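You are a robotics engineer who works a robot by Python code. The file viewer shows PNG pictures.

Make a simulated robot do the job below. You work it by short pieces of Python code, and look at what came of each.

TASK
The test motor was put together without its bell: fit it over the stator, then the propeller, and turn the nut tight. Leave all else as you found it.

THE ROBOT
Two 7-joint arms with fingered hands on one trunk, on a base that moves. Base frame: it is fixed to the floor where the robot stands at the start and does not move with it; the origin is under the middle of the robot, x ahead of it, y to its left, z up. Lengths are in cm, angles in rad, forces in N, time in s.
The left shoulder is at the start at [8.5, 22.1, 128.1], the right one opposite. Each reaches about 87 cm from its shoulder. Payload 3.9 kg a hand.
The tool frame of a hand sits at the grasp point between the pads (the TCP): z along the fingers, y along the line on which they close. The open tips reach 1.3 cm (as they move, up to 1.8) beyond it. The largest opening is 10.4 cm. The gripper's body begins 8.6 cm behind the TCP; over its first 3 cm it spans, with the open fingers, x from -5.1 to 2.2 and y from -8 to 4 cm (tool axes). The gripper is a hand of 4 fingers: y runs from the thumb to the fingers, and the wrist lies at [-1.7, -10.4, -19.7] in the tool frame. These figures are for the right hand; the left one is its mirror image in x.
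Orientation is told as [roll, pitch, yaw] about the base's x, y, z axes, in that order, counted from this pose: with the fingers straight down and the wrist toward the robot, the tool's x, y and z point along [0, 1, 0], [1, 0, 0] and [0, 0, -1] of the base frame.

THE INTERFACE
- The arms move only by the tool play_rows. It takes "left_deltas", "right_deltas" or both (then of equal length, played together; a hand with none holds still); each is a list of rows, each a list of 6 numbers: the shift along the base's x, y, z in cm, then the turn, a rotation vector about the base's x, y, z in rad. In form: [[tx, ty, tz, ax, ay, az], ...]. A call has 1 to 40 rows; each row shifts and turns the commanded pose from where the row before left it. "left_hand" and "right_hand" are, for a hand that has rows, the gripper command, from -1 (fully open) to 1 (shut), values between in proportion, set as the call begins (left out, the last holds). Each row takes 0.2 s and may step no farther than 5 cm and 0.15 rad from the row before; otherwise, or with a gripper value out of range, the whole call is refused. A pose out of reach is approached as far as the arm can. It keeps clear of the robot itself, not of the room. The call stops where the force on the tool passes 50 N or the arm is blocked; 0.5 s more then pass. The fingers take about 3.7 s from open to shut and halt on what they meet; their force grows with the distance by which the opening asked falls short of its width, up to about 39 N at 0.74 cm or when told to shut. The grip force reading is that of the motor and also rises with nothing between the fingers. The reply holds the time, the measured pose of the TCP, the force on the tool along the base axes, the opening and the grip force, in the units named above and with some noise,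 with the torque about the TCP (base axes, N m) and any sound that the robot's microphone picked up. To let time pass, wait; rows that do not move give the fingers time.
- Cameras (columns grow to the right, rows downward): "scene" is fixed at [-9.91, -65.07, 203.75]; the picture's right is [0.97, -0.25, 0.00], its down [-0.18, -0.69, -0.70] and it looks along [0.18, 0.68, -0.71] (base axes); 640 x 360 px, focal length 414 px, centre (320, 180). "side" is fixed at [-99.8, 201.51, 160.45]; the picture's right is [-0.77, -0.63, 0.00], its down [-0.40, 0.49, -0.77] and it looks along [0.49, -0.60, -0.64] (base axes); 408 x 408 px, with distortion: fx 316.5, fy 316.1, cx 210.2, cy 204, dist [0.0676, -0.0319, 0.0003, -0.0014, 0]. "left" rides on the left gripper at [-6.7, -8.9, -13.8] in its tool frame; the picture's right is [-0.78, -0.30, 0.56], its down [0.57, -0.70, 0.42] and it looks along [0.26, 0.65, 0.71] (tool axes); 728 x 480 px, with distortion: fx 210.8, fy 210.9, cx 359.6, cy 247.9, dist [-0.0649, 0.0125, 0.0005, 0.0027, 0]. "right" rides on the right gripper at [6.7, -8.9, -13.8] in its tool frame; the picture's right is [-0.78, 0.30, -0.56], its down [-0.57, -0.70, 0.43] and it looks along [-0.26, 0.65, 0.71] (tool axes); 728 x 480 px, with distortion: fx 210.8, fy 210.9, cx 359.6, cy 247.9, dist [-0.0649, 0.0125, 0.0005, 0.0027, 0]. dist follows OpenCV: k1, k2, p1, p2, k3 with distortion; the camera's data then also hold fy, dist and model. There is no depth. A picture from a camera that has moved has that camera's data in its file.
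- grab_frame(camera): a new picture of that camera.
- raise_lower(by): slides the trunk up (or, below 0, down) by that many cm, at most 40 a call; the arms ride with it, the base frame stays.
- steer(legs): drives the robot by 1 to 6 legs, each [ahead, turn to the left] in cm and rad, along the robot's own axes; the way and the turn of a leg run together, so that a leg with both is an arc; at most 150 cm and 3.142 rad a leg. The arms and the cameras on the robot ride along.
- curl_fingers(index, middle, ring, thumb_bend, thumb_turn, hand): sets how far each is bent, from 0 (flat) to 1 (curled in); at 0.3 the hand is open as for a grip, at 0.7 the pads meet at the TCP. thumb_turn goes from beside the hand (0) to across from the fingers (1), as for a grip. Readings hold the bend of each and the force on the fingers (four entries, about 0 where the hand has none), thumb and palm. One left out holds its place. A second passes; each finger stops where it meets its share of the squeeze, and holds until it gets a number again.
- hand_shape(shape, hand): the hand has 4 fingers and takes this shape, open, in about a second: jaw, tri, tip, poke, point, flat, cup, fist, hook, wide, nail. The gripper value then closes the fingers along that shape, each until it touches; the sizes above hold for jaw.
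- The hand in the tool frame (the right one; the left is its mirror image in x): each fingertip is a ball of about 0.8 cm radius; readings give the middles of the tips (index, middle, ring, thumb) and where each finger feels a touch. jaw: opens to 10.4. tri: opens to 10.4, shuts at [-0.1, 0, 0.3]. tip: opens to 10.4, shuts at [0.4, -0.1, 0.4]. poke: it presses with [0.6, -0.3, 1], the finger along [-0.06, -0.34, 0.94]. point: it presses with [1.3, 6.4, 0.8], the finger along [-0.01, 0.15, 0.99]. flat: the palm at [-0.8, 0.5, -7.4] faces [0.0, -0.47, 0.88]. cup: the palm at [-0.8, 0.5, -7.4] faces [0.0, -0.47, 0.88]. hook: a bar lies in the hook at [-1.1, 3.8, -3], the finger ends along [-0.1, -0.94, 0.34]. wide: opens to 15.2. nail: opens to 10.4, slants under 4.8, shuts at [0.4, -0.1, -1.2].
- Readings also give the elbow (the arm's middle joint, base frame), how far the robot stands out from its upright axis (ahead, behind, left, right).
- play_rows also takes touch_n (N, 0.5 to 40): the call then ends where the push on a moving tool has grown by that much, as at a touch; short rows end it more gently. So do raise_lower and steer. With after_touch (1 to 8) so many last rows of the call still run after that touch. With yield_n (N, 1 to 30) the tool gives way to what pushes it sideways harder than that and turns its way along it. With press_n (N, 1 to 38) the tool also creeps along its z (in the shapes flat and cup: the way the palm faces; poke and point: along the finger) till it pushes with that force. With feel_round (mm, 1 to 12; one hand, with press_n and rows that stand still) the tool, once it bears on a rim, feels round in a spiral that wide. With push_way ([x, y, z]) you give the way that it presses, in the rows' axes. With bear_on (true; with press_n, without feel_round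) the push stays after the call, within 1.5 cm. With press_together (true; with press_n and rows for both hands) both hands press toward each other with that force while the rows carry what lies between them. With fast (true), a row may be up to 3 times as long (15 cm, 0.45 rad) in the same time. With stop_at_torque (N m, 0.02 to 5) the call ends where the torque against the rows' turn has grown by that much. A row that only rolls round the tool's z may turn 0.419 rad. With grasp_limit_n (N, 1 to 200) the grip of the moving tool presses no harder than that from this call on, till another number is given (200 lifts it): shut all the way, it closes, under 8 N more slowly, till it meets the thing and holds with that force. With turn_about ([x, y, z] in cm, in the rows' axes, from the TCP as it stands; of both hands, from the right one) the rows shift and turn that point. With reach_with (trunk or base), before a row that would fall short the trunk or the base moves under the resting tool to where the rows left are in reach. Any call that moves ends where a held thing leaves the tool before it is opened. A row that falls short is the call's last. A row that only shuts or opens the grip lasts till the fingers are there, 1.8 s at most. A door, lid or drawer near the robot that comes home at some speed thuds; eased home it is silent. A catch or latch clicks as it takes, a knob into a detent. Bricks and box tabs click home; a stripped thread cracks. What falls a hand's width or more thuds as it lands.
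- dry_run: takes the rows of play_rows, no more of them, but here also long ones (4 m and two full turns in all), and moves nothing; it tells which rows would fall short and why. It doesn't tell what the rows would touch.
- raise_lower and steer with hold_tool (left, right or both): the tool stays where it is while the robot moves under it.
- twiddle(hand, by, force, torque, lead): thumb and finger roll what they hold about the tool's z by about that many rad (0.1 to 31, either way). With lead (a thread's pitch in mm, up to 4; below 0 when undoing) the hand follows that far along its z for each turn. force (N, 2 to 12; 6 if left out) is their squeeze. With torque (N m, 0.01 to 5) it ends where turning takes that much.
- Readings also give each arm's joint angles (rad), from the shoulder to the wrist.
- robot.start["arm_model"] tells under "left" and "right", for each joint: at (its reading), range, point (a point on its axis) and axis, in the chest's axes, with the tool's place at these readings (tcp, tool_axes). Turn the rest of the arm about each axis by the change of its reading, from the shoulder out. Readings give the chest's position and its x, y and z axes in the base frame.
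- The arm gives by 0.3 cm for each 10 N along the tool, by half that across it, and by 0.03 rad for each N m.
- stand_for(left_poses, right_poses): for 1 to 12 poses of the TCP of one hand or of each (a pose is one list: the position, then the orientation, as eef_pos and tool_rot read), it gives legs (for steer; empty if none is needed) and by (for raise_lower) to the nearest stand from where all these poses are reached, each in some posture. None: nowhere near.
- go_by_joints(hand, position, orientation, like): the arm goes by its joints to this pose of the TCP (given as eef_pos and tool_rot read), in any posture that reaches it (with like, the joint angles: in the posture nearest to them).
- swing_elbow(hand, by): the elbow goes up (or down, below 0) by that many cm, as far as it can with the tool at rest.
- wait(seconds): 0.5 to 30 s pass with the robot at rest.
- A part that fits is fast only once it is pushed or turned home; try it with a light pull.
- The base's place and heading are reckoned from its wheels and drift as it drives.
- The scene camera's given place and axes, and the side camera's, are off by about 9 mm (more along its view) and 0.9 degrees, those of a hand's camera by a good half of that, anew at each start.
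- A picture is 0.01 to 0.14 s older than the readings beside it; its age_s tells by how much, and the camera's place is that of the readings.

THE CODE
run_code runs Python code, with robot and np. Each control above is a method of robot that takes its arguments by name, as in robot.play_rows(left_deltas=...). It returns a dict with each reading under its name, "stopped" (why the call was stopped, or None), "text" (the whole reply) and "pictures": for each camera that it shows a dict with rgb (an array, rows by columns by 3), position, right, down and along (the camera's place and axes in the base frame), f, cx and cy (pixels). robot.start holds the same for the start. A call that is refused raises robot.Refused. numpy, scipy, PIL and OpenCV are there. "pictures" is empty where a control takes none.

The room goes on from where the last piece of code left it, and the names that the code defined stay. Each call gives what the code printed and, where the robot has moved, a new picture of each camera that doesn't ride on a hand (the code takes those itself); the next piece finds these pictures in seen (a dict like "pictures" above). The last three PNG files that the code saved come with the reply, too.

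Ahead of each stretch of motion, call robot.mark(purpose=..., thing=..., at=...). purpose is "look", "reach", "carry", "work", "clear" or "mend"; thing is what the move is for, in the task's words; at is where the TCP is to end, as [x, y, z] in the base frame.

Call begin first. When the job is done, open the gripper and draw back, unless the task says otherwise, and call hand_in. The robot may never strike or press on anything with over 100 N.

Request:
begin()

```text
The code runs in /workdir/runs/start0.
t: 0.0
left_eef_pos: [59.81, 10.03, 108.81]
left_tool_rot: [0.001, 0.001, 0.001]
left_wrist_force: [0.5, 0.4, 0.3]
left_moment: [-0.06, 0.0, 0.01]
left_gripper_width: 10.35
left_gripper_force: 0.0
left_shape: jaw
left_bend: [0.3, 0.3, 0.3, 0.3, 0.98]
left_finger forces: [0.1, 0.0, 0.0, 0.0, 0.0, 0.0]
left_fingertips: [[-1.24, 5.82, 0.27], [1.12, 5.93, 0.41], [3.51, 5.93, -0.01], [-0.05, -5.9, 0.02]]
left_joint angles: [0.84, 0.78, -0.764, 2.012, 0.625, -1.587, 1.077]
left_elbow: [29.97, 37.83, 116.19]
right_eef_pos: [39.14, -31.98, 103.22]
right_tool_rot: [0.0, 0.001, 0.001]
right_wrist_force: [0.1, -1.0, 0.5]
right_moment: [0.0, -0.01, 0.02]
right_gripper_width: 10.36
right_gripper_force: 0.0
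right_shape: jaw
right_bend: [0.3, 0.3, 0.3, 0.3, 0.98]
right_finger forces: [0.1, 0.0, 0.0, 0.0, 0.0, 0.0]
right_fingertips: [[1.1, 5.92, 0.31], [-1.1, 6.01, 0.4], [-3.5, 5.87, 0.02], [0.0, -6.0, 0.09]]
right_joint angles: [0.042, 2.541, -0.775, 2.51, -0.305, -0.206, 2.513]
right_elbow: [8.53, -40.36, 150.07]
trunk travel left (down, up): [-72.7, 21.3]
robot x, y, heading: [-0.02, 0.2, -0.0]
stands out: [67.6, 23.5, 45.4, 48.0]
chest position: [0.03, 0.02, 127.48]
chest axes: [[1.0, 0.0, -0.0002], [0.0, 1.0, 0.0001], [0.0002, -0.0001, 1.0]]
at 0 s; pictures: scene, side
```

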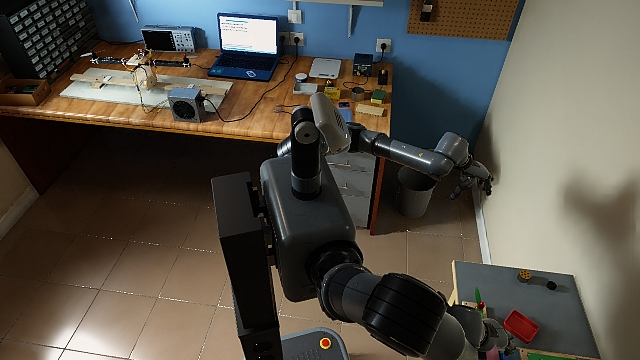

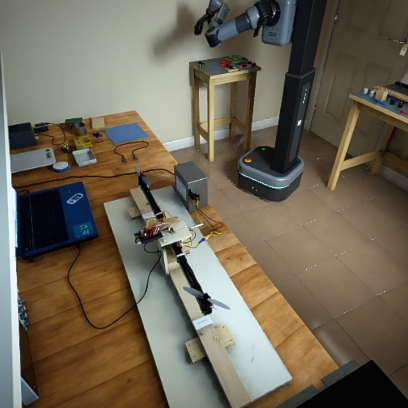

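```python
from PIL import Image
import cv2
print(robot.start.keys())
def save(p,name,scale=1,crop=None):
    a=p['rgb'] if isinstance(p,dict) else p
    im=Image.fromarray(np.asarray(a).astype(np.uint8))
    if crop: im=im.crop(crop)
    if scale!=1: im=im.resize((int(im.width*scale),int(im.height*scale)),Image.BICUBIC)
    im.save(name)
P={}
for c in ['left','right','scene','side']:
    r=robot.grab_frame(camera=c)
    P[c]=r['pictures'][c]
    print(c,{k:v for k,v in P[c].items() if k!='rgb'})
save(P['left'],'l.png',2);save(P['right'],'r.png',2);save(P['scene'],'s.png',6,(430,240,640,360))
print(robot.start['arm_model'])
```

```text
dict_keys(['stopped', 'text', 't', 'left_eef_pos', 'left_tool_rot', 'left_wrist_force', 'left_moment', 'left_gripper_width', 'left_gripper_force', 'left_shape', 'left_bend', 'left_finger forces', 'left_fingertips', 'left_joint angles', 'left_elbow', 'right_eef_pos', 'right_tool_rot', 'right_wrist_force', 'right_moment', 'right_gripper_width', 'right_gripper_force', 'right_shape', 'right_bend', 'right_finger forces', 'right_fingertips', 'right_joint angles', 'right_elbow', 'trunk travel left (down, up)', 'robot x, y, heading', 'stands out', 'chest position', 'chest axes', 'pictures', 'arm_model'])
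left {'position': array([ 50.96,   3.23, 122.63]), 'right': array([-0.2958, -0.7763, -0.5566]), 'down': array([-0.7014,  0.5721, -0.4251]), 'along': array([ 0.6485,  0.2646, -0.7138]), 'f': 210.8, 'cx': 359.6, 'cy': 247.9, 'fy': 210.9, 'dist': array([-0.0649,  0.0125,  0.0005,  0.0027,  0.    ]), 'model': 'radial', 'age_s': 0.045}
right {'position': array([ 30.23, -25.23, 117.07]), 'right': array([ 0.2987, -0.7756,  0.556 ]), 'down': array([-0.7023, -0.5731, -0.4222]), 'along': array([ 0.6462, -0.2644, -0.7159]), 'f': 210.8, 'cx': 359.6, 'cy': 247.9, 'fy': 210.9, 'dist': array([-0.0649,  0.0125,  0.0005,  0.0027,  0.    ]), 'model': 'radial', 'age_s': 0.021}
scene {'position': array([ -9.91, -65.07, 203.75]), 'right': array([ 0.9672, -0.2539,  0.    ]), 'down': array([-0.1813, -0.6907, -0.7001]), 'along': array([ 0.1778,  0.6771, -0.7141]), 'f': 413.9, 'cx': 320.0, 'cy': 180.0, 'age_s': 0.047}
side {'position': array([-99.8 , 201.51, 160.45]), 'right': array([-0.7729, -0.6346,  0.    ]), 'down': array([-0.4037,  0.4917, -0.7715]), 'along': array([ 0.4896, -0.5963, -0.6362]), 'f': 316.5, 'cx': 210.2, 'cy': 204.0, 'fy': 316.1, 'dist': array([ 0.0676, -0.0319,  0.0003, -0.0014,  0.    ]), 'model': 'radial', 'age_s': 0.033}
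{'left': {'at': [0.83915, 0.78051, -0.76498, 2.01184, 0.62518, -1.5872, 1.07704], 'range': [[-1.15192, 2.96706], [-0.40143, 2.56563], [-2.56563, 2.56563], [0.03491, 2.51327], [-2.86234, 2.86234], [-2.00713, 2.00713], [-3.00197, 3.00197]], 'point': [[6.98, 15.36, 0.01], [8.51, 22.11, 0.66], [14.23, 27.46, -3.07], [29.74, 37.91, -11.38], [36.46, 29.1, -9.12], [49.35, 11.63, 1.06], [52.66, 11.63, -3.33]], 'axis': [[0.0, -0.9554, -0.2955], [0.668, -0.2199, 0.711], [-0.6599, -0.6166, 0.4293], [-0.2143, -0.3931, -0.8942], [-0.3695, 0.88, -0.2984], [-0.7029, -0.4747, -0.5297], [-0.6016, -0.0005, 0.7988]], 'slides': [False, False, False, False, False, False, False], 'tcp': [59.79, 9.96, -18.6], 'tool_axes': [[-0.001, 1.0, -0.0001], [1.0, 0.001, -0.0002], [-0.0002, -0.0001, -1.0]]}, 'right': {'at': [0.04241, 2.5412, -0.77475, 2.50996, -0.30543, -0.2056, 2.5124], 'range': [[-1.15192, 2.96706], [-0.40143, 2.56563], [-2.56563, 2.56563], [0.03491, 2.51327], [-2.86234, 2.86234], [-2.00713, 2.00713], [-3.00197, 3.00197]], 'point': [[6.98, -15.35, 0.01], [7.07, -22.3, 0.01], [6.84, -27.2, 7.16], [8.5, -40.33, 22.77], [15.2, -41.38, 13.72], [28.68, -33.6, -4.52], [31.99, -33.6, -8.92]], 'axis': [[0.0, -0.9553, 0.2956], [-0.9991, -0.0126, -0.0407], [-0.0265, -0.5651, 0.8246], [0.6751, 0.5982, 0.4317], [0.4567, 0.1207, -0.8814], [0.4696, 0.8088, 0.3541], [0.6013, 0.0007, -0.799]], 'slides': [False, False, False, False, False, False, False], 'tcp': [39.11, -31.91, -24.19], 'tool_axes': [[-0.0007, 1.0, 0.0003], [1.0, 0.0007, -0.0007], [-0.0007, 0.0003, -1.0]]}}
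at 0 s; pictures: l.png, r.png, s.png
```

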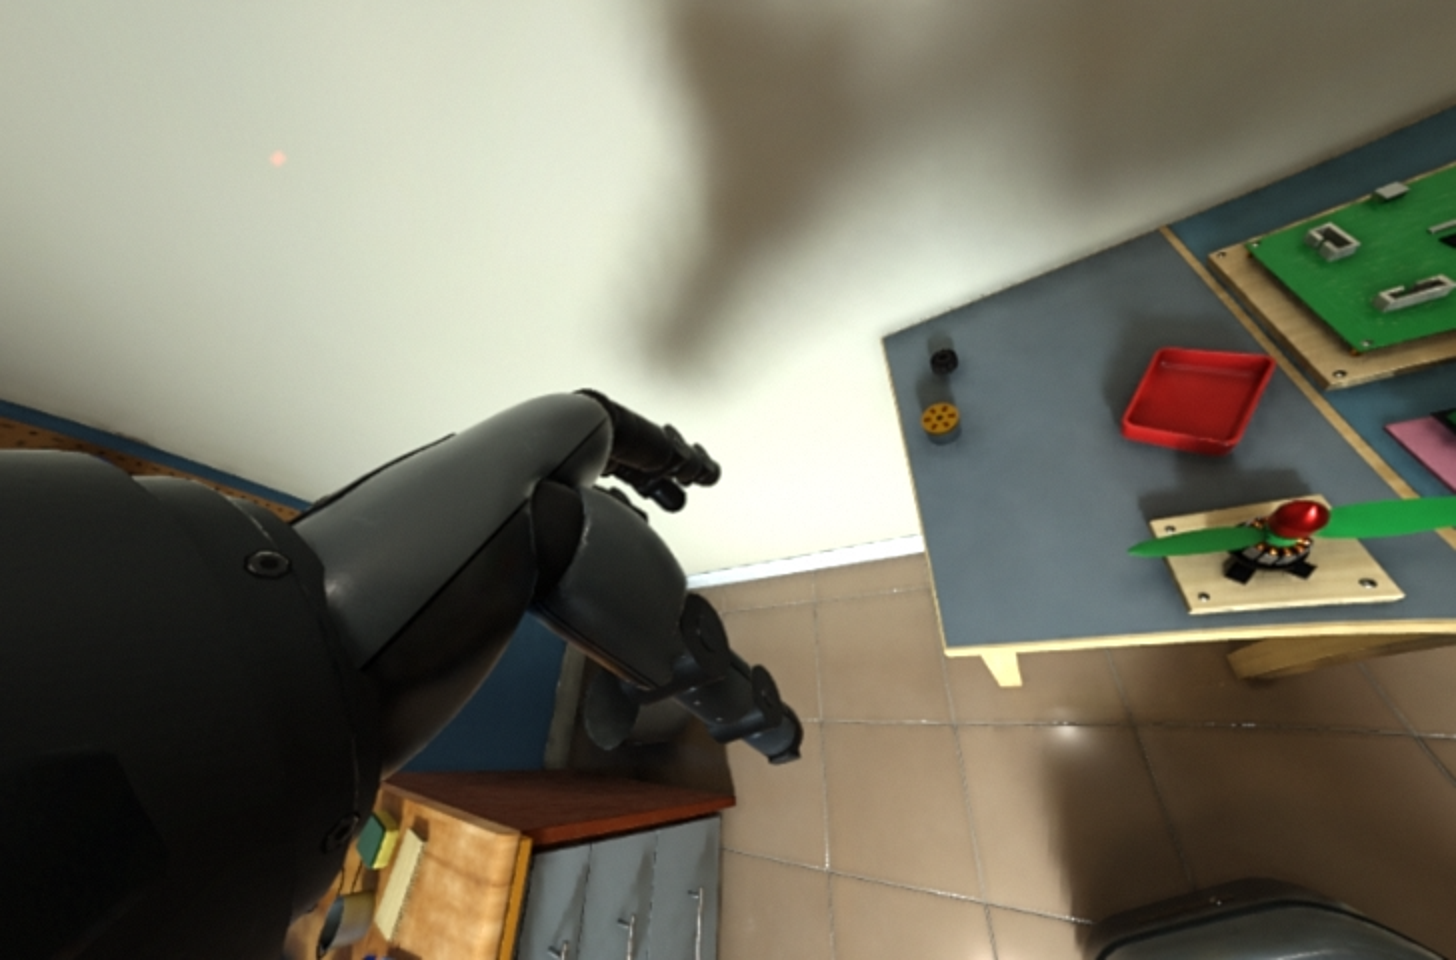

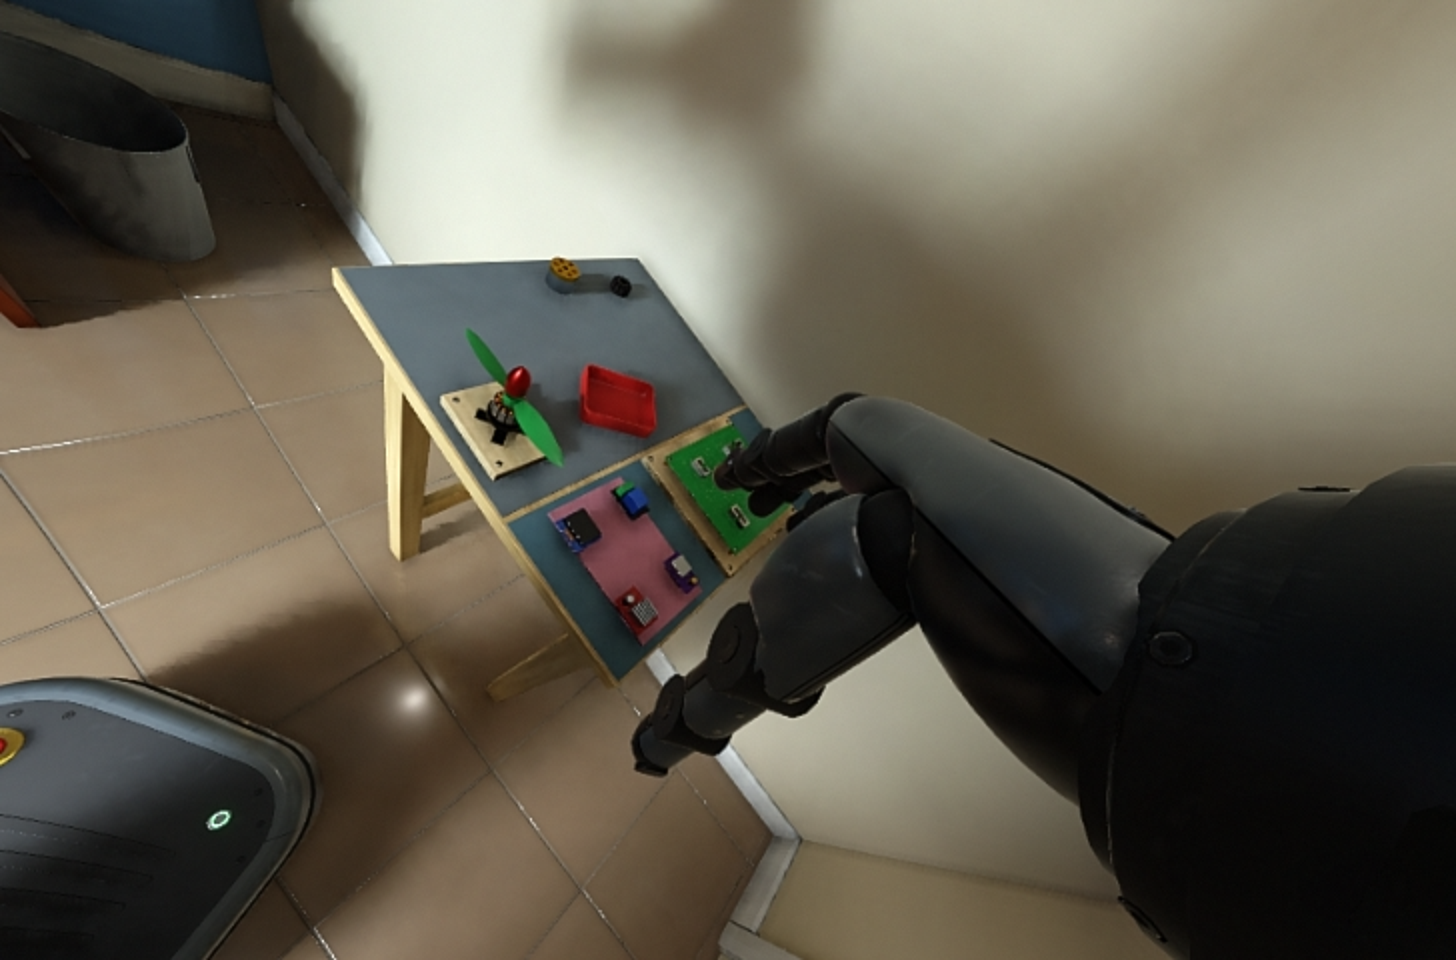

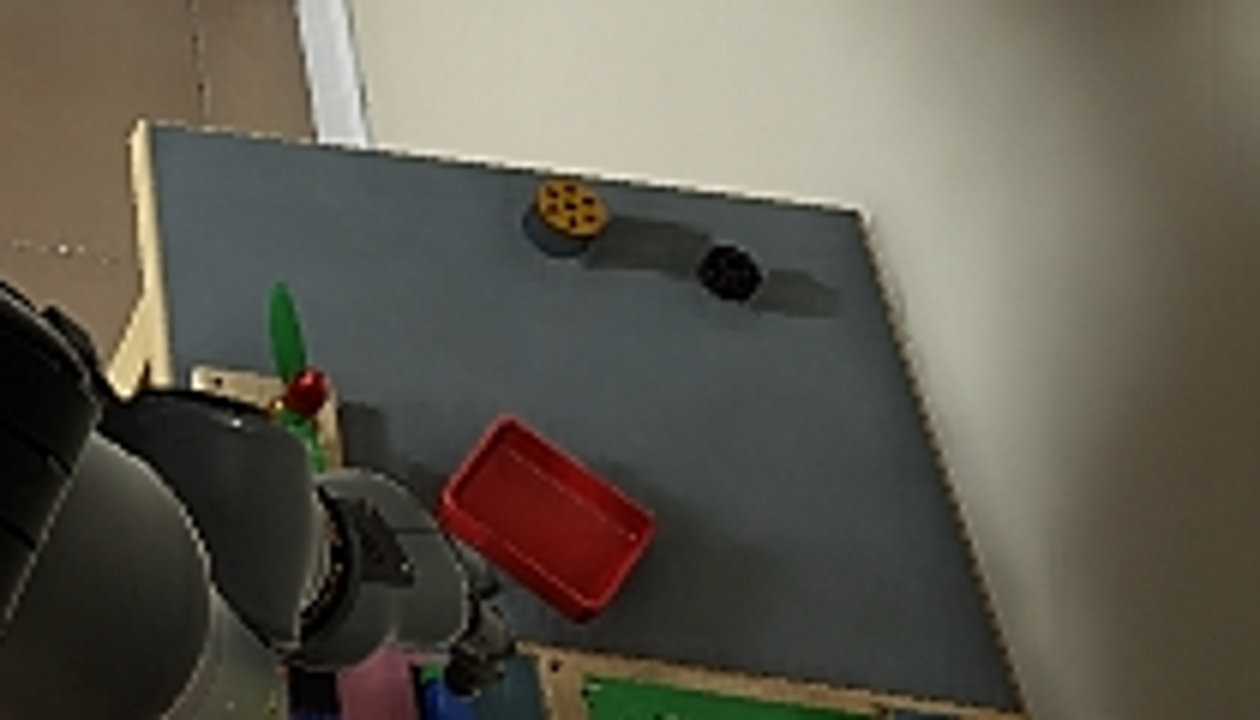

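```python
save(P['left'],'l.png',8,(555,220,728,320));save(P['right'],'r.png',8,(205,150,345,250));save(P['left'],'l2.png',12,(440,160,510,230))
def ray(p,u,v):
    if 'dist' in p and p['dist'] is not None:
        K=np.array([[p['f'],0,p['cx']],[0,p['fy'],p['cy']],[0,0,1.]])
        x,y=cv2.undistortPointsIter(np.array([[[u,v]]],float),K,np.array(p['dist'],float),None,None,(3,100,1e-9))[0,0]
    else:
        x=(u-p['cx'])/p['f'];y=(v-p['cy'])/p['f']
    d=x*np.array(p['right'])+y*np.array(p['down'])+np.array(p['along'])
    return np.array(p['position'],float),d/np.linalg.norm(d)
def proj(p,X):
    X=np.atleast_2d(np.array(X,float))-np.array(p['position'])
    c=np.stack([X@p['right'],X@p['down'],X@p['along']],1)
    K=np.array([[p['f'],0,p['cx']],[0,p.get('fy',p['f']),p['cy']],[0,0,1.]])
    d=np.array(p.get('dist',np.zeros(5)),float)
    return cv2.projectPoints(c,np.zeros(3),np.zeros(3),K,d)[0][:,0,:]
def tri(*obs):
    A=np.zeros((3,3));b=np.zeros(3);R=[]
    for p,u,v in obs:
        o,d=ray(p,u,v);M=np.eye(3)-np.outer(d,d);A+=M;b+=M@o;R.append((o,M))
    X=np.linalg.solve(A,b)
    return X.round(2),[round(float(np.linalg.norm(M@(X-o))),2) for o,M in R]
def onz(p,u,v,z):
    o,d=ray(p,u,v);return (o+d*(z-o[2])/d[2]).round(2)
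L,R,S=P['left'],P['right'],P['scene']
print('corner near-left',tri((L,473,324),(R,168,134),(S,430+148/6,240+122/6)))
print('corner far-left',tri((L,441.5,168.5),(R,319,129),(S,430+862/6,240+212/6)))
print('yellow top',tri((L,470,208.5),(R,282.5,134),(S,430+572/6,240+207/6)))
print('black',tri((L,472,180),(R,310.5,143),(S,430+732/6,240+270/6)))
print('nut',tri((L,650,259),(R,258.5,190),(S,430+308/6,240+390/6)))
print('prop tip',tri((L,564,275),(R,234,164),(S,430+280/6,240+282/6)))
```

```text
corner near-left (array([58.96,  4.93, 77.87]), [0.65, 1.41, 1.73])
corner far-left (array([ 95.87, -11.66,  78.27]), [0.83, 1.06, 1.52])
yellow top (array([78.1 , -8.24, 80.8 ]), [0.82, 1.14, 1.56])
black (array([ 85.44, -13.63,  79.24]), [0.85, 1.0, 1.37])
nut (array([ 54.68, -16.65,  85.76]), [0.39, 1.36, 1.33])
prop tip (array([57.83, -9.67, 83.68]), [0.52, 1.34, 1.47])
at 0 s; pictures: l.png, r.png, l2.png
```

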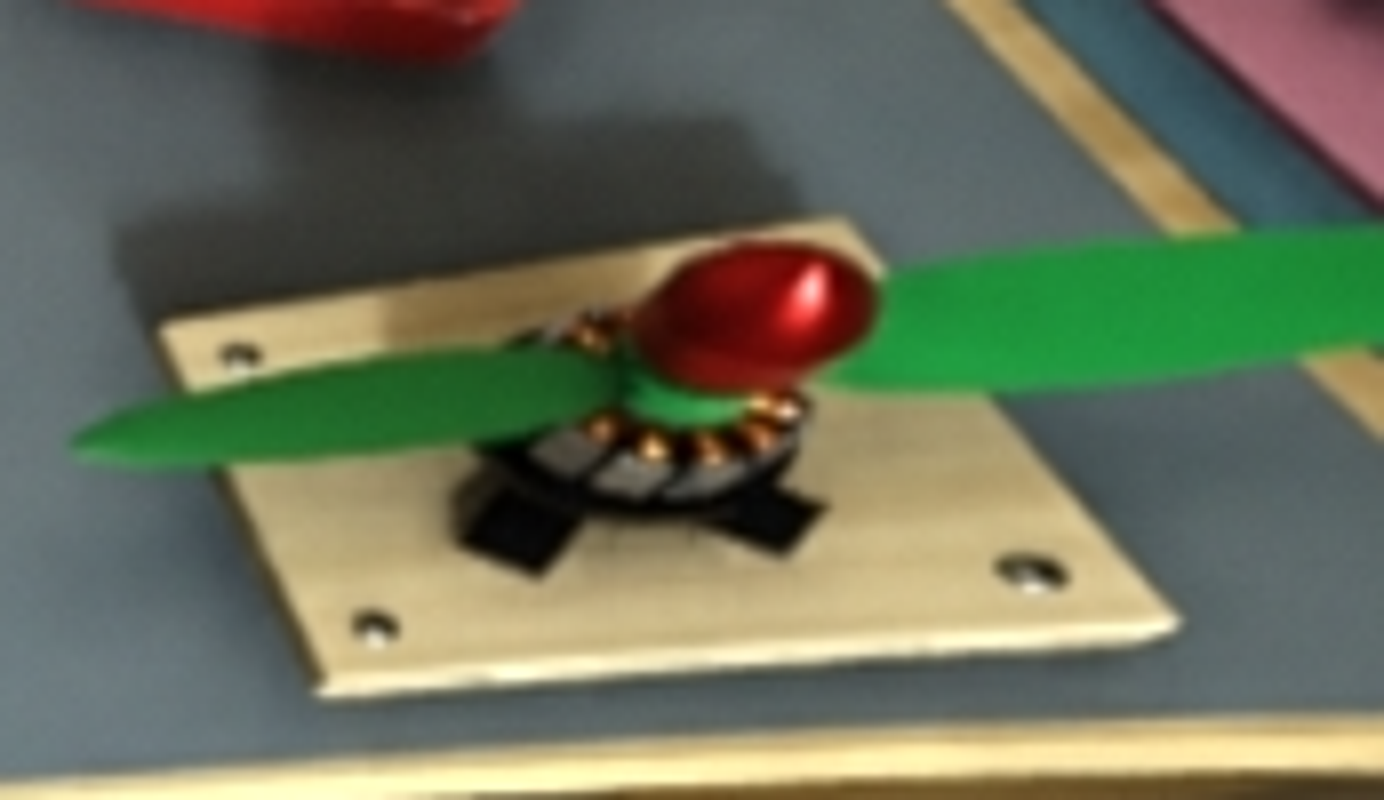

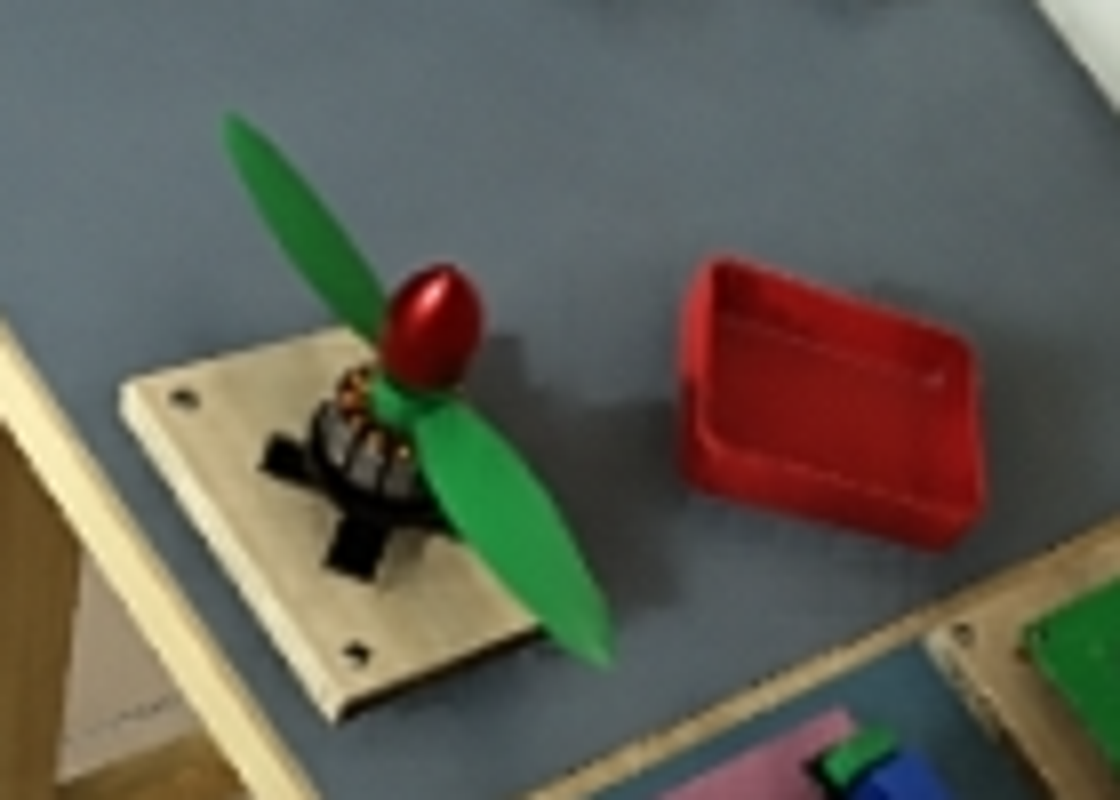

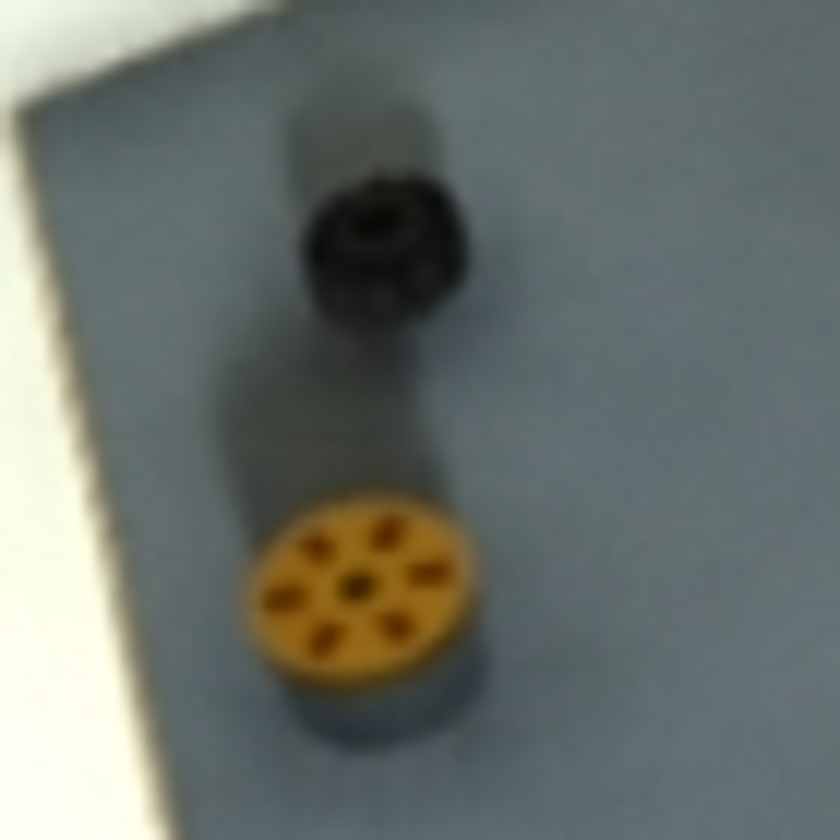

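```python
import time
def avg(c,n=6):
    ps=[robot.grab_frame(camera=c) for i in range(n)]
    p=dict(ps[-1]['pictures'][c])
    p['rgb']=np.mean([q['pictures'][c]['rgb'].astype(float) for q in ps],0)
    for k in ['position','right','down','along']:
        p[k]=np.mean([q['pictures'][c][k] for q in ps],0)
    p['r']=ps[-1]; p['rs']=[{k:v for k,v in q.items() if k!='pictures'} for q in ps]; p['cam']=c
    return p
t=time.time()
L0=avg('left');R0=avg('right');S0=avg('scene');D0=avg('side',4)
print(time.time()-t, L0['r'].keys(), L0['r']['text'])
def gam(p,g=0.6):
    return (255*(np.clip(p['rgb'],0,255)/255.)**g)
def crop(p,box,s,g=1):
    im=Image.fromarray(gam(p,g).astype(np.uint8)).crop(box)
    return im.resize((int(im.width*s),int(im.height*s)),Image.BICUBIC)
def hcat(ims,name):
    W=sum(i.width for i in ims);H=max(i.height for i in ims)
    o=Image.new('RGB',(W,H));x=0
    for i in ims:o.paste(i,(x,0));x+=i.width
    o.save(name)
hcat([crop(L0,(455,165,490,200),12,.45),crop(R0,(293,125,328,160),12,.45),crop(S0,(535,268,570,303),12,.45)],'a.png')
hcat([crop(L0,(453,195,488,230),12,.8),crop(R0,(265,120,300,155),12,.8),crop(S0,(507,258,542,293),12,.8)],'b.png')
hcat([crop(D0,(170,20,330,220),5,.8)],'c.png')
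```

```text
10.302941799163818 dict_keys(['stopped', 'text', 'taken', 'pictures']) taken
at 0 s; pictures: a.png, b.png, c.png
```

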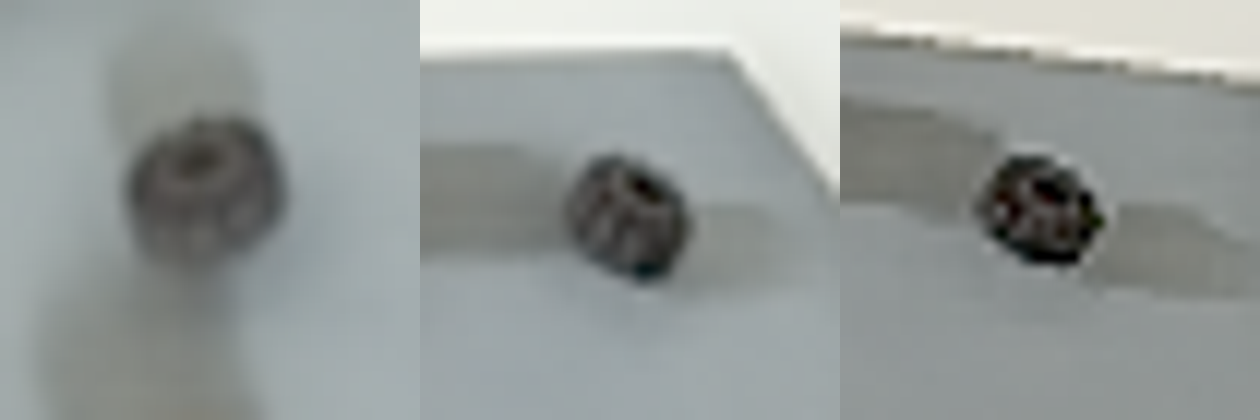

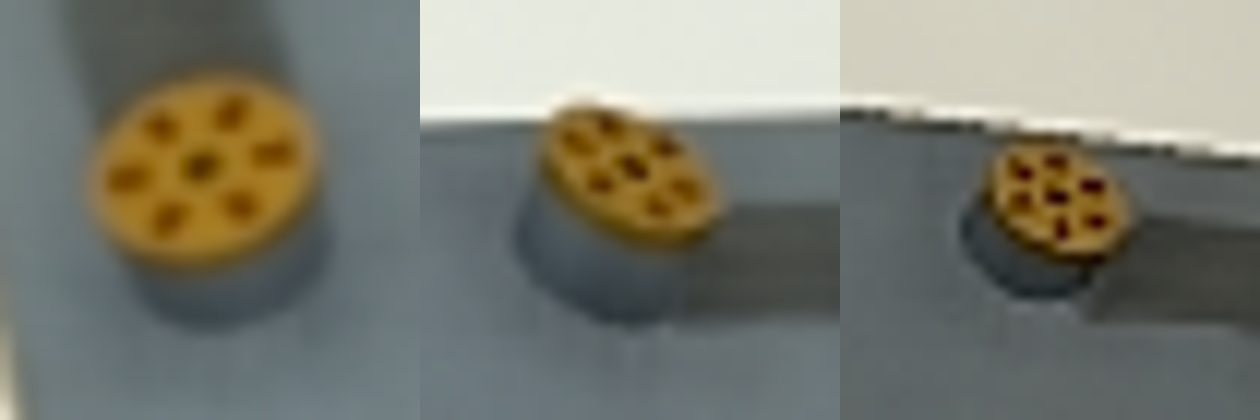

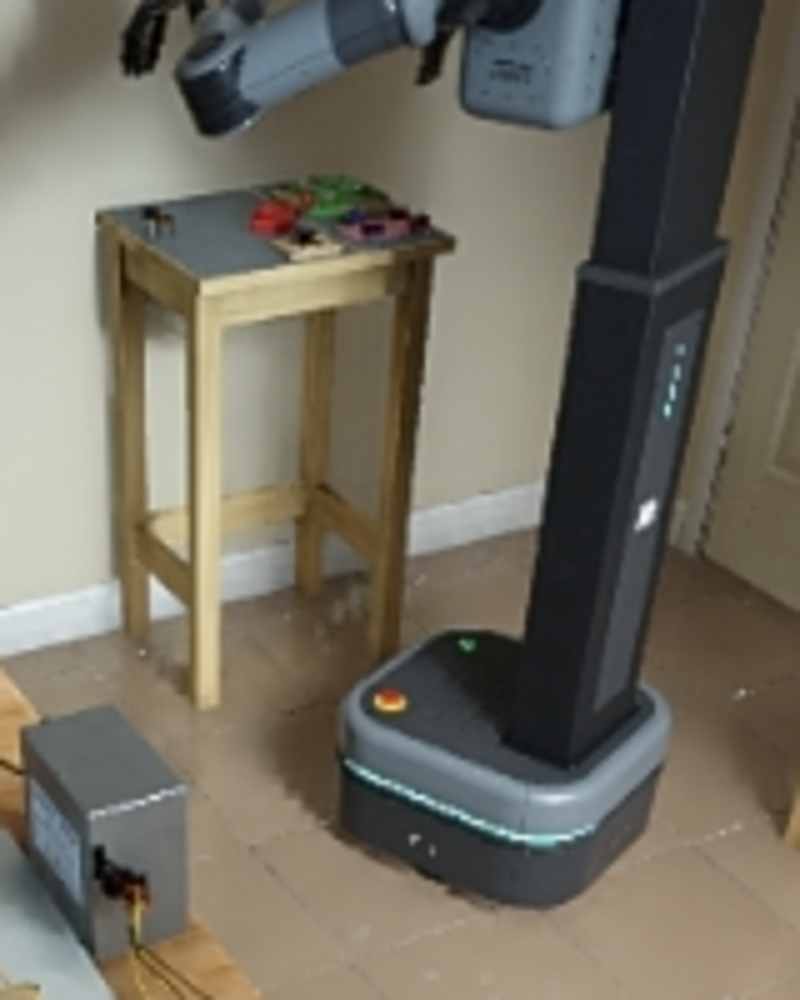

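```python
def px(x0,y0,s,X,Y): return (x0+X/s-.5,y0+Y/s-.5)
l=lambda X,Y:(L0,)+px(555,220,8,X,Y)
r_=lambda X,Y:(R0,)+px(205,150,8,X,Y)
print('B',tri(l(375,628),r_(185,399)))
print('C',tri(l(1032,572),r_(356,655)))
print('proptip',tri(l(70,445),r_(228,113)))
print('nut mid',tri(l(757,315),r_(433,328)))
print('bell',tri((L0,)+px(453,195,12,201,166),(R0,)+px(265,120,12,633-420,167)))
print('table',tri((L0,473,323),(R0,168,134)),tri((L0,441.5,168.5),(R0,319,129)))
print(robot.stand_for(left_poses=[[78,-8,79,0,0,-0.42],[54.5,-17,82,0,0,-0.42],[65,-5,78,0,0,-0.42]],right_poses=[[54.5,-17,85,0,0,0.3],[48,-35,97,0,0,0.3]]))
print(robot.dry_run(right_deltas=[[15.4,15,-8,0,0,0.3],[0,0,-10,0,0,0]])['text'])
print(robot.dry_run(left_deltas=[[18,-18,-18,0,0,-0.42],[0,0,-12,0,0,0]])['text'])
```

```text
B (array([ 53.69, -11.5 ,  80.76]), [0.43, 0.43])
C (array([ 50.76, -18.12,  80.69]), [0.45, 0.45])
proptip (array([57.73, -8.93, 85.11]), [0.46, 0.46])
nut mid (array([ 54.61, -15.89,  87.02]), [0.39, 0.39])
bell (array([77.88, -7.57, 82.05]), [0.5, 0.5])
table (array([58.99,  5.26, 79.38]), [0.56, 0.56]) (array([ 95.29, -11.05,  79.4 ]), [0.47, 0.47])
{'stopped': None, 'text': 'legs: [[0.0, -0.464], [16.77, 0.0], [0.0, 0.464]]\nby: -20.0', 'legs': [[0.0, -0.464], [16.77, 0.0], [0.0, 0.464]], 'by': -20.0, 'pictures': {}}
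right hand would fall short: row 1, 2 (row 1: joint 1, 2 at its end (1 is at the shoulder); short by 3.3 cm and 0.035 rad; another posture of the arm reaches the last pose; with reach_with the robot looks for a place from which the rows are in reach)
right fingertips at the last pose, as now bent (base frame): [[59.8, -14.0, 84.9], [60.6, -16.2, 84.8], [61.2, -18.5, 85.2], [48.8, -18.7, 85.2]]
left hand would fall short: row 1, 2 (row 1: the arm is stretched; short by 3.3 cm and 0.035 rad; the last pose is in reach with the trunk moved by -30.0 cm; with reach_with the robot looks for a place from which the rows are in reach)
left fingertips at the last pose, as now bent (base frame): [[82.7, -11.5, 78.5], [83.7, -9.5, 78.4], [84.7, -7.3, 78.8], [72.3, -5.6, 78.7]]
at 0 s; pictures: scene, side
```

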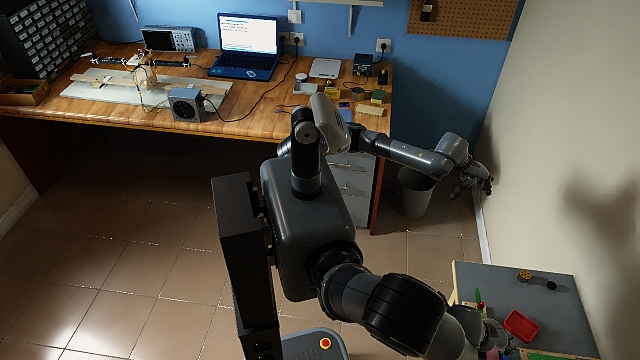

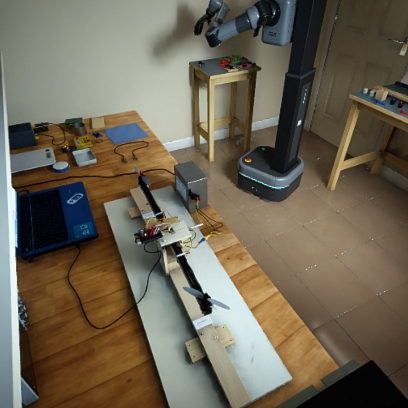

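```python
from scipy.spatial.transform import Rotation as Rot
from scipy.optimize import least_squares
AM=robot.start['arm_model']
T0=np.array([[0,1,0],[1,0,0],[0,0,-1.]]).T
def Rtool(rpy): return Rot.from_euler('xyz',rpy).as_matrix()@T0
def rodr(a,t):
    a=a/np.linalg.norm(a);K=np.array([[0,-a[2],a[1]],[a[2],0,-a[0]],[-a[1],a[0],0]])
    return np.eye(3)+np.sin(t)*K+(1-np.cos(t))*K@K
AMn={h:{k:np.array(v,float) for k,v in AM[h].items()} for h in AM}
def fk(h,q):
    m=AMn[h];Rm=np.eye(3);t=np.zeros(3);pts=[]
    for i in range(7):
        pts.append(Rm@m['point'][i]+t)
        Ri=rodr(m['axis'][i],q[i]-m['at'][i]);ti=m['point'][i]-Ri@m['point'][i]
        t=Rm@ti+t;Rm=Rm@Ri
    return Rm@m['tcp']+t,Rm@m['tool_axes'].T,np.array(pts)
def ik(h,pos,rpy,chest,head,q0,w=0.0):
    Rc=rodr(np.array([0,0,1.]),head);p=Rc.T@(np.array(pos)-chest);Rt=Rc.T@Rtool(rpy)
    lo,hi=AMn[h]['range'].T
    def f(q):
        a,b,_=fk(h,q)
        return np.r_[a-p,30*Rot.from_matrix(b@Rt.T).as_rotvec(),w*((q-(lo+hi)/2)/(hi-lo)*2)**3,0.01*(q-q0)]
    s=least_squares(f,np.clip(q0,lo+1e-3,hi-1e-3),bounds=(lo,hi),max_nfev=60)
    q=s.x;e=np.linalg.norm(s.fun[:6]);pts=fk(h,q)[2]
    return q,e,np.min(np.minimum(q-lo,hi-q)),Rc@pts[3]+chest
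rng=np.random.default_rng(0)
def iks(h,pos,rpy,chest,head,n=8):
    lo,hi=AMn[h]['range'].T;out=[]
    for i in range(n):
        q0=AMn[h]['at'] if i==0 else rng.uniform(lo,hi)
        q,e,m,el=ik(h,pos,rpy,np.array(chest,float),head,q0,0.3)
        if e<0.2 and not any(np.abs(q-o[0]).max()<0.3 for o in out): out.append((q,m,el))
    return sorted(out,key=lambda o:-o[1])
np.set_printoptions(precision=3,suppress=True,linewidth=160)
for chest,head in [([0,0,110],0),([10,-2,115],-0.42),([12,-2.5,112],-0.42)]:
    print('==',chest,head)
    for h,pos,yaw in [('left',[78,-8,80],-0.42),('left',[54.5,-16.5,84],-0.42),('right',[54.5,-16.5,87],0.2),('right',[54.5,-16.5,87],0.8)]:
        print(h,pos,yaw)
        for q,m,el in iks(h,pos,[0,0,yaw],chest,head,6): print('   ',q,round(m,2),el.round(0))
```

```text
== [0, 0, 110] 0
left [78, -8, 80] -0.42
left [54.5, -16.5, 84] -0.42
    [ 1.379  0.402 -1.451  1.69   0.757 -1.174  1.334] 0.8 [ 38.  23. 107.]
    [ 1.762  0.39  -1.675  1.365 -1.886  0.869 -2.003] 0.79 [ 38.  20. 117.]
right [54.5, -16.5, 87] 0.2
    [ 0.695  1.232 -0.84   2.26   0.776 -1.193  1.01 ] 0.25 [ 22. -47. 104.]
    [-0.988  2.533  0.711  2.154  0.901 -0.521  1.542] 0.03 [ 23. -40. 126.]
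right [54.5, -16.5, 87] 0.8
    [ 0.632  1.23  -0.662  2.147  1.256 -1.018  0.168] 0.37 [ 21. -47. 104.]
    [ 1.533  1.439 -1.767  1.812 -1.164  0.544  2.79 ] 0.21 [ 24. -46. 118.]
    [-0.994  2.566  0.561  1.807 -0.179  0.286  2.093] 0.0 [ 23. -40. 125.]
== [10, -2, 115] -0.42
left [78, -8, 80] -0.42
    [ 0.681  0.973 -0.96   1.72   0.585 -0.998  1.006] 0.79 [ 50.  27. 103.]
    [ 1.097  1.113 -1.319  1.453 -2.108  0.761 -2.309] 0.69 [ 54.  25. 113.]
    [ 1.904 -0.337  2.512  1.425 -1.085 -0.658 -1.097] 0.05 [ 42. -11. 118.]
left [54.5, -16.5, 84] -0.42
    [ 0.156  0.26  -0.764  2.165 -0.185 -1.65   0.811] 0.35 [34. 17. 87.]
    [ 0.688  0.835 -1.193  2.281  0.28  -1.55   1.475] 0.23 [ 50.  24. 100.]
right [54.5, -16.5, 87] 0.2
    [ 0.931  0.763 -1.249  2.201  0.556 -1.229  1.037] 0.31 [ 23. -48. 104.]
right [54.5, -16.5, 87] 0.8
    [ 0.907  0.802 -1.104  2.126  1.029 -1.011  0.226] 0.39 [ 22. -49. 105.]
    [ 0.626  0.515 -0.615  1.78  -2.105  1.301  2.811] 0.19 [ 21. -43.  96.]
    [ 2.312  0.43  -2.398  1.798 -2.288 -0.201 -1.683] 0.17 [ 31. -31. 136.]
== [12, -2.5, 112] -0.42
left [78, -8, 80] -0.42
    [ 1.344  1.204 -1.597  1.584 -2.032  0.717 -2.175] 0.83 [ 56.  25. 115.]
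    [ 0.669  1.047 -0.927  1.857  0.609 -1.067  1.037] 0.66 [ 52.  28. 102.]
left [54.5, -16.5, 84] -0.42
    [ 1.711  0.961 -1.751  2.172 -2.215  1.179 -1.354] 0.34 [ 57.  16. 122.]
    [ 0.071  0.074 -0.734  2.221 -0.339 -1.729  0.638] 0.28 [31. 13. 83.]
    [ 0.971  0.966 -1.388  2.409  0.438 -1.541  1.692] 0.1 [ 55.  23. 105.]
right [54.5, -16.5, 87] 0.2
    [ 1.8    0.875 -1.742  2.028 -2.028  0.78  -1.957] 0.49 [ 30. -46. 123.]
    [ 0.695  0.609 -1.005  2.276  0.485 -1.474  0.846] 0.24 [ 23. -45.  95.]
right [54.5, -16.5, 87] 0.8
    [ 0.894  0.829 -1.038  2.228  1.043 -1.089  0.27 ] 0.28 [ 24. -50. 102.]
    [ 2.103  0.816 -2.359  2.061 -0.041  0.023  1.953] 0.21 [ 29. -43. 130.]
at 0 s; pictures: none, as the robot has not moved
```

```python
def arc(a,t): return np.array([a*np.sin(t)/t,a*(1-np.cos(t))/t]) if t else np.array([a,0])
for a,t,z in [(8,-0.42,113),(8,-0.3,113),(10,-0.25,113),(6,-0.35,110),(0.01,-0.42,108)]:
    ch=np.r_[arc(a,t),z];print('==',a,t,ch)
    q=AMn['left']['at']
    for pos,yaw in [([60,6,94],-0.7),([54.5,-16.5,91],-0.42),([54.5,-16.5,84],-0.42),([65,-6,80],-0.42),([78,-8,81],-0.6),([78,-8,92],-0.6),([54.5,-16.5,84],-1.0)]:
        q,e,m,el=ik('left',pos,[0,0,yaw],ch,t,q,0.1);print('  L',pos,yaw,q,round(e,2),round(m,2),el.round(0))
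    q=np.array([0.9,0.8,-1.1,2.1,1.0,-1.0,0.3])
    for pos,yaw in [([54.5,-16.5,87],0.0),([54.5,-16.5,87],0.5),([54.5,-16.5,87],1.0),([46,-37,94],0.3)]:
        q,e,m,el=ik('right',pos,[0,0,yaw],ch,t,q,0.1);print('  R',pos,yaw,q,round(e,2),round(m,2),el.round(0))
```

```text
== 8 -0.42 [  7.767  -1.655 113.   ]
  L [60, 6, 94] -0.7 [-0.039  0.765  0.154  2.513  0.847 -1.635  0.306] 0.0 0.0 [33. 34. 92.]
  L [54.5, -16.5, 91] -0.42 [ 0.728  0.774 -0.925  2.327  0.462 -1.737  1.319] 0.0 0.19 [49. 22. 99.]
  L [54.5, -16.5, 84] -0.42 [ 0.754  0.866 -1.156  2.264  0.375 -1.533  1.456] 0.0 0.25 [ 49.  24. 100.]
  L [65, -6, 80] -0.42 [ 0.413  1.06  -0.822  2.139  0.419 -1.195  1.127] 0.0 0.37 [ 43.  32. 100.]
  L [78, -8, 81] -0.6 [ 0.728  0.979 -0.888  1.664  0.785 -0.948  0.692] 0.0 0.85 [ 49.  27. 102.]
  L [78, -8, 92] -0.6 [ 0.943  1.148 -0.923  1.786  1.014 -1.062  0.714] 0.0 0.73 [ 50.  28. 109.]
  L [54.5, -16.5, 84] -1.0 [ 0.614  0.96  -0.964  2.277  0.598 -1.164  0.781] 0.0 0.24 [ 47.  28. 100.]
  R [54.5, -16.5, 87] 0.0 [ 0.996  0.693 -1.233  2.144  0.553 -1.371  1.213] 0.0 0.37 [ 24. -46. 103.]
  R [54.5, -16.5, 87] 0.5 [ 0.998  0.794 -1.173  2.126  0.845 -1.064  0.641] 0.0 0.39 [ 22. -48. 104.]
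  R [54.5, -16.5, 87] 1.0 [ 1.058  0.796 -1.114  2.002  1.341 -0.98  -0.079] 0.0 0.51 [ 23. -48. 106.]
  R [46, -37, 94] 0.3 [ 0.444  1.277 -0.407  2.367  1.22  -1.147  0.334] 0.0 0.15 [  4. -53. 106.]
== 8 -0.3 [  7.881  -1.191 113.   ]
  L [60, 6, 94] -0.7 [ 0.151  1.378 -0.175  2.465  1.074 -1.156  0.614] 0.0 0.05 [ 35.  43. 108.]
  L [54.5, -16.5, 91] -0.42 [ 1.312  0.893 -1.413  2.273  0.736 -1.425  1.633] 0.0 0.24 [ 51.  24. 113.]
  L [54.5, -16.5, 84] -0.42 [ 1.085  0.805 -1.42   2.181  0.503 -1.412  1.591] 0.0 0.33 [ 50.  24. 106.]
  L [65, -6, 80] -0.42 [ 0.729  1.013 -1.121  2.055  0.474 -1.139  1.215] 0.0 0.46 [ 45.  33. 102.]
  L [78, -8, 81] -0.6 [ 0.922  0.835 -1.065  1.541  0.822 -0.913  0.69 ] 0.0 0.97 [ 48.  26. 103.]
  L [78, -8, 92] -0.6 [ 1.125  0.973 -1.081  1.664  1.032 -1.036  0.701] 0.0 0.85 [ 50.  28. 110.]
  L [54.5, -16.5, 84] -1.0 [ 0.821  0.851 -1.134  2.177  0.639 -1.121  0.801] 0.0 0.34 [ 47.  28. 101.]
  R [54.5, -16.5, 87] 0.0 [ 0.919  0.867 -1.19   2.255  0.54  -1.378  1.266] 0.0 0.26 [ 25. -47. 104.]
  R [54.5, -16.5, 87] 0.5 [ 0.835  0.933 -1.045  2.232  0.808 -1.103  0.648] 0.0 0.28 [ 22. -49. 103.]
  R [54.5, -16.5, 87] 1.0 [ 0.904  0.951 -0.992  2.116  1.302 -1.003 -0.049] 0.0 0.4 [ 23. -49. 105.]
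  R [46, -37, 94] 0.3 [ 0.079  1.464 -0.078  2.433  1.298 -1.034  0.34 ] 0.0 0.08 [  3. -53. 110.]
== 10 -0.25 [  9.896  -1.244 113.   ]
  L [60, 6, 94] -0.7 [ 0.218  1.289 -0.242  2.501  1.025 -1.232  0.615] 0.0 0.01 [ 36.  43. 105.]
  L [54.5, -16.5, 91] -0.42 [ 1.37   0.823 -1.457  2.28   0.744 -1.433  1.676] 0.0 0.23 [ 52.  24. 113.]
  L [54.5, -16.5, 84] -0.42 [ 1.131  0.737 -1.468  2.187  0.502 -1.43   1.626] 0.0 0.33 [ 51.  24. 106.]
  L [65, -6, 80] -0.42 [ 0.75   0.958 -1.157  2.075  0.446 -1.173  1.223] 0.0 0.44 [ 45.  33. 102.]
  L [78, -8, 81] -0.6 [ 0.938  0.794 -1.094  1.577  0.79  -0.933  0.723] 0.0 0.94 [ 49.  27. 103.]
  L [78, -8, 92] -0.6 [ 1.16   0.936 -1.122  1.702  1.015 -1.042  0.744] 0.0 0.81 [ 51.  28. 110.]
  L [54.5, -16.5, 84] -1.0 [ 0.852  0.791 -1.183  2.188  0.611 -1.145  0.825] 0.0 0.33 [ 48.  28. 101.]
  R [54.5, -16.5, 87] 0.0 [ 0.756  0.902 -1.086  2.354  0.47  -1.456  1.239] 0.0 0.16 [ 26. -47. 101.]
  R [54.5, -16.5, 87] 0.5 [ 0.67   0.977 -0.927  2.337  0.752 -1.168  0.643] 0.0 0.18 [ 23. -49. 101.]
  R [54.5, -16.5, 87] 1.0 [ 0.73   1.002 -0.853  2.23   1.236 -1.065 -0.023] 0.0 0.28 [ 24. -49. 103.]
  R [46, -37, 94] 0.3 [-0.335  1.515  0.299  2.504  1.337 -0.97   0.328] 0.0 0.01 [  3. -52. 112.]
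== 6 -0.35 [  5.878  -1.039 110.   ]
  L [60, 6, 94] -0.7 [ 0.093  1.578 -0.037  2.429  1.254 -1.052  0.628] 0.0 0.08 [ 34.  43. 110.]
  L [54.5, -16.5, 91] -0.42 [ 1.372  1.001 -1.381  2.286  0.843 -1.402  1.605] 0.0 0.23 [ 50.  24. 112.]
  L [54.5, -16.5, 84] -0.42 [ 1.164  0.918 -1.402  2.219  0.613 -1.387  1.597] 0.0 0.29 [ 49.  24. 106.]
  L [65, -6, 80] -0.42 [ 0.787  1.125 -1.106  2.085  0.581 -1.126  1.223] 0.0 0.43 [ 44.  33. 103.]
  L [78, -8, 81] -0.6 [ 0.968  0.925 -1.062  1.548  0.915 -0.921  0.673] 0.0 0.96 [ 48.  26. 103.]
  L [78, -8, 92] -0.6 [ 1.18   1.049 -1.085  1.636  1.126 -1.042  0.663] 0.0 0.88 [ 49.  27. 109.]
  L [54.5, -16.5, 84] -1.0 [ 0.87   0.953 -1.082  2.204  0.75  -1.118  0.803] 0.0 0.31 [ 47.  28. 101.]
  R [54.5, -16.5, 87] 0.0 [ 1.089  0.823 -1.22   2.179  0.675 -1.349  1.256] 0.0 0.33 [ 24. -47. 104.]
  R [54.5, -16.5, 87] 0.5 [ 1.047  0.904 -1.129  2.149  0.945 -1.063  0.651] 0.0 0.36 [ 22. -48. 104.]
  R [54.5, -16.5, 87] 1.0 [ 1.077  0.889 -1.05   2.012  1.42  -1.005 -0.081] 0.0 0.5 [ 23. -48. 105.]
  R [46, -37, 94] 0.3 [ 0.433  1.409 -0.309  2.349  1.353 -1.118  0.341] 0.0 0.16 [  4. -53. 107.]
== 0.01 -0.42 [  0.01   -0.002 108.   ]
  L [60, 6, 94] -0.7 [ 0.197  1.52  -0.054  2.257  1.313 -1.131  0.524] 0.0 0.26 [ 32.  42. 107.]
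  L [54.5, -16.5, 91] -0.42 [ 1.374  1.093 -1.333  2.17   0.925 -1.334  1.481] 0.0 0.34 [ 45.  24. 112.]
  L [54.5, -16.5, 84] -0.42 [ 1.198  1.023 -1.355  2.125  0.723 -1.298  1.508] 0.0 0.39 [ 45.  24. 107.]
  L [65, -6, 80] -0.42 [ 0.877  1.193 -1.114  1.959  0.723 -1.048  1.161] 0.0 0.55 [ 41.  31. 103.]
  L [78, -8, 81] -0.6 [ 1.029  0.907 -1.02   1.326  1.045 -0.911  0.509] 0.0 1.1 [ 44.  23. 102.]
  L [78, -8, 92] -0.6 [ 1.218  1.01  -1.037  1.388  1.209 -1.054  0.495] 0.0 0.95 [ 45.  24. 108.]
  L [54.5, -16.5, 84] -1.0 [ 0.953  1.058 -1.063  2.095  0.913 -1.035  0.73 ] 0.0 0.42 [ 43.  28. 103.]
  R [54.5, -16.5, 87] 0.0 [ 1.275  0.679 -1.265  1.907  0.818 -1.237  1.153] 0.0 0.61 [ 20. -44. 105.]
  R [54.5, -16.5, 87] 0.5 [ 1.258  0.74  -1.203  1.86   1.123 -0.993  0.516] 0.0 0.65 [ 19. -45. 105.]
  R [54.5, -16.5, 87] 1.0 [ 1.24   0.67  -1.071  1.675  1.55  -1.053 -0.255] 0.0 0.84 [ 20. -44. 104.]
  R [46, -37, 94] 0.3 [ 0.911  1.243 -0.703  2.09   1.377 -1.139  0.298] 0.0 0.42 [  4. -52. 106.]
at 0 s; pictures: none, as the robot has not moved
```

```python
q,e,m,el=ik('left',[59.8,10,108.8],[0,0,0],np.array([0,0,127.5]),-0.42,AMn['left']['at'],0.1);print(q,e,m,el)
def show(r,hs=('left','right')):
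    print('t',r['t'],'stopped:',r['stopped'])
    for h in hs:
        print(' ',h,{k[len(h)+1:]:np.array(v).tolist() for k,v in r.items() if k.startswith(h+'_')})
    print('  ',{k:v for k,v in r.items() if not k.startswith(('left_','right_')) and k not in('text','pictures','t','stopped','chest axes','stands out')})
if e<0.1 and m>0.03:
    robot.mark(purpose='reach',thing='nut',at=[54.6,-16.2,87])
    r=robot.steer(legs=[[0,-0.42]],hold_tool='left');show(r)
```

```text
[ 0.154  1.562 -0.239  2.365  0.871 -1.338  1.358] 0.0005782573919919201 0.14870166234139726 [ 31.41   41.888 127.109]
t 4.3 stopped: None
  left {'eef_pos': [59.72, 10.49, 108.81], 'tool_rot': [-0.002, 0.004, 0.006], 'wrist_force': [0.3, 0.7, 0.1], 'moment': [0.01, 0.01, 0.0], 'gripper_width': 10.35, 'gripper_force': 0.1, 'shape': 'jaw', 'bend': [0.3, 0.3, 0.3, 0.3, 0.98], 'finger forces': [0.0, 0.0, 0.0, 0.1, 0.0, 0.0], 'fingertips': [[-1.24, 5.82, 0.27], [1.12, 5.93, 0.41], [3.51, 5.93, -0.01], [-0.05, -5.9, 0.02]], 'joint angles': [0.124, 1.257, -0.133, 2.346, 0.737, -1.548, 1.187], 'elbow': [31.04, 40.42, 118.7]}
  right {'eef_pos': [23.21, -45.04, 103.23], 'tool_rot': [0.001, 0.001, -0.41], 'wrist_force': [-0.6, 0.3, 0.9], 'moment': [0.02, -0.03, 0.01], 'gripper_width': 10.36, 'gripper_force': 0.0, 'shape': 'jaw', 'bend': [0.3, 0.3, 0.3, 0.3, 0.98], 'finger forces': [0.0, 0.0, 0.0, 0.0, 0.0, 0.1], 'fingertips': [[1.1, 5.92, 0.31], [-1.1, 6.01, 0.4], [-3.47, 5.97, 0.04], [0.0, -6.0, 0.09]], 'joint angles': [0.028, 2.548, -0.761, 2.498, -0.351, -0.197, 2.567], 'elbow': [-8.04, -40.24, 150.09]}
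   {'trunk travel left (down, up)': [-72.7, 21.3], 'robot x, y, heading': [-0.13, -0.27, -0.409], 'chest position': [0.03, 0.02, 127.49]}
at 4 s; pictures: scene, side
```

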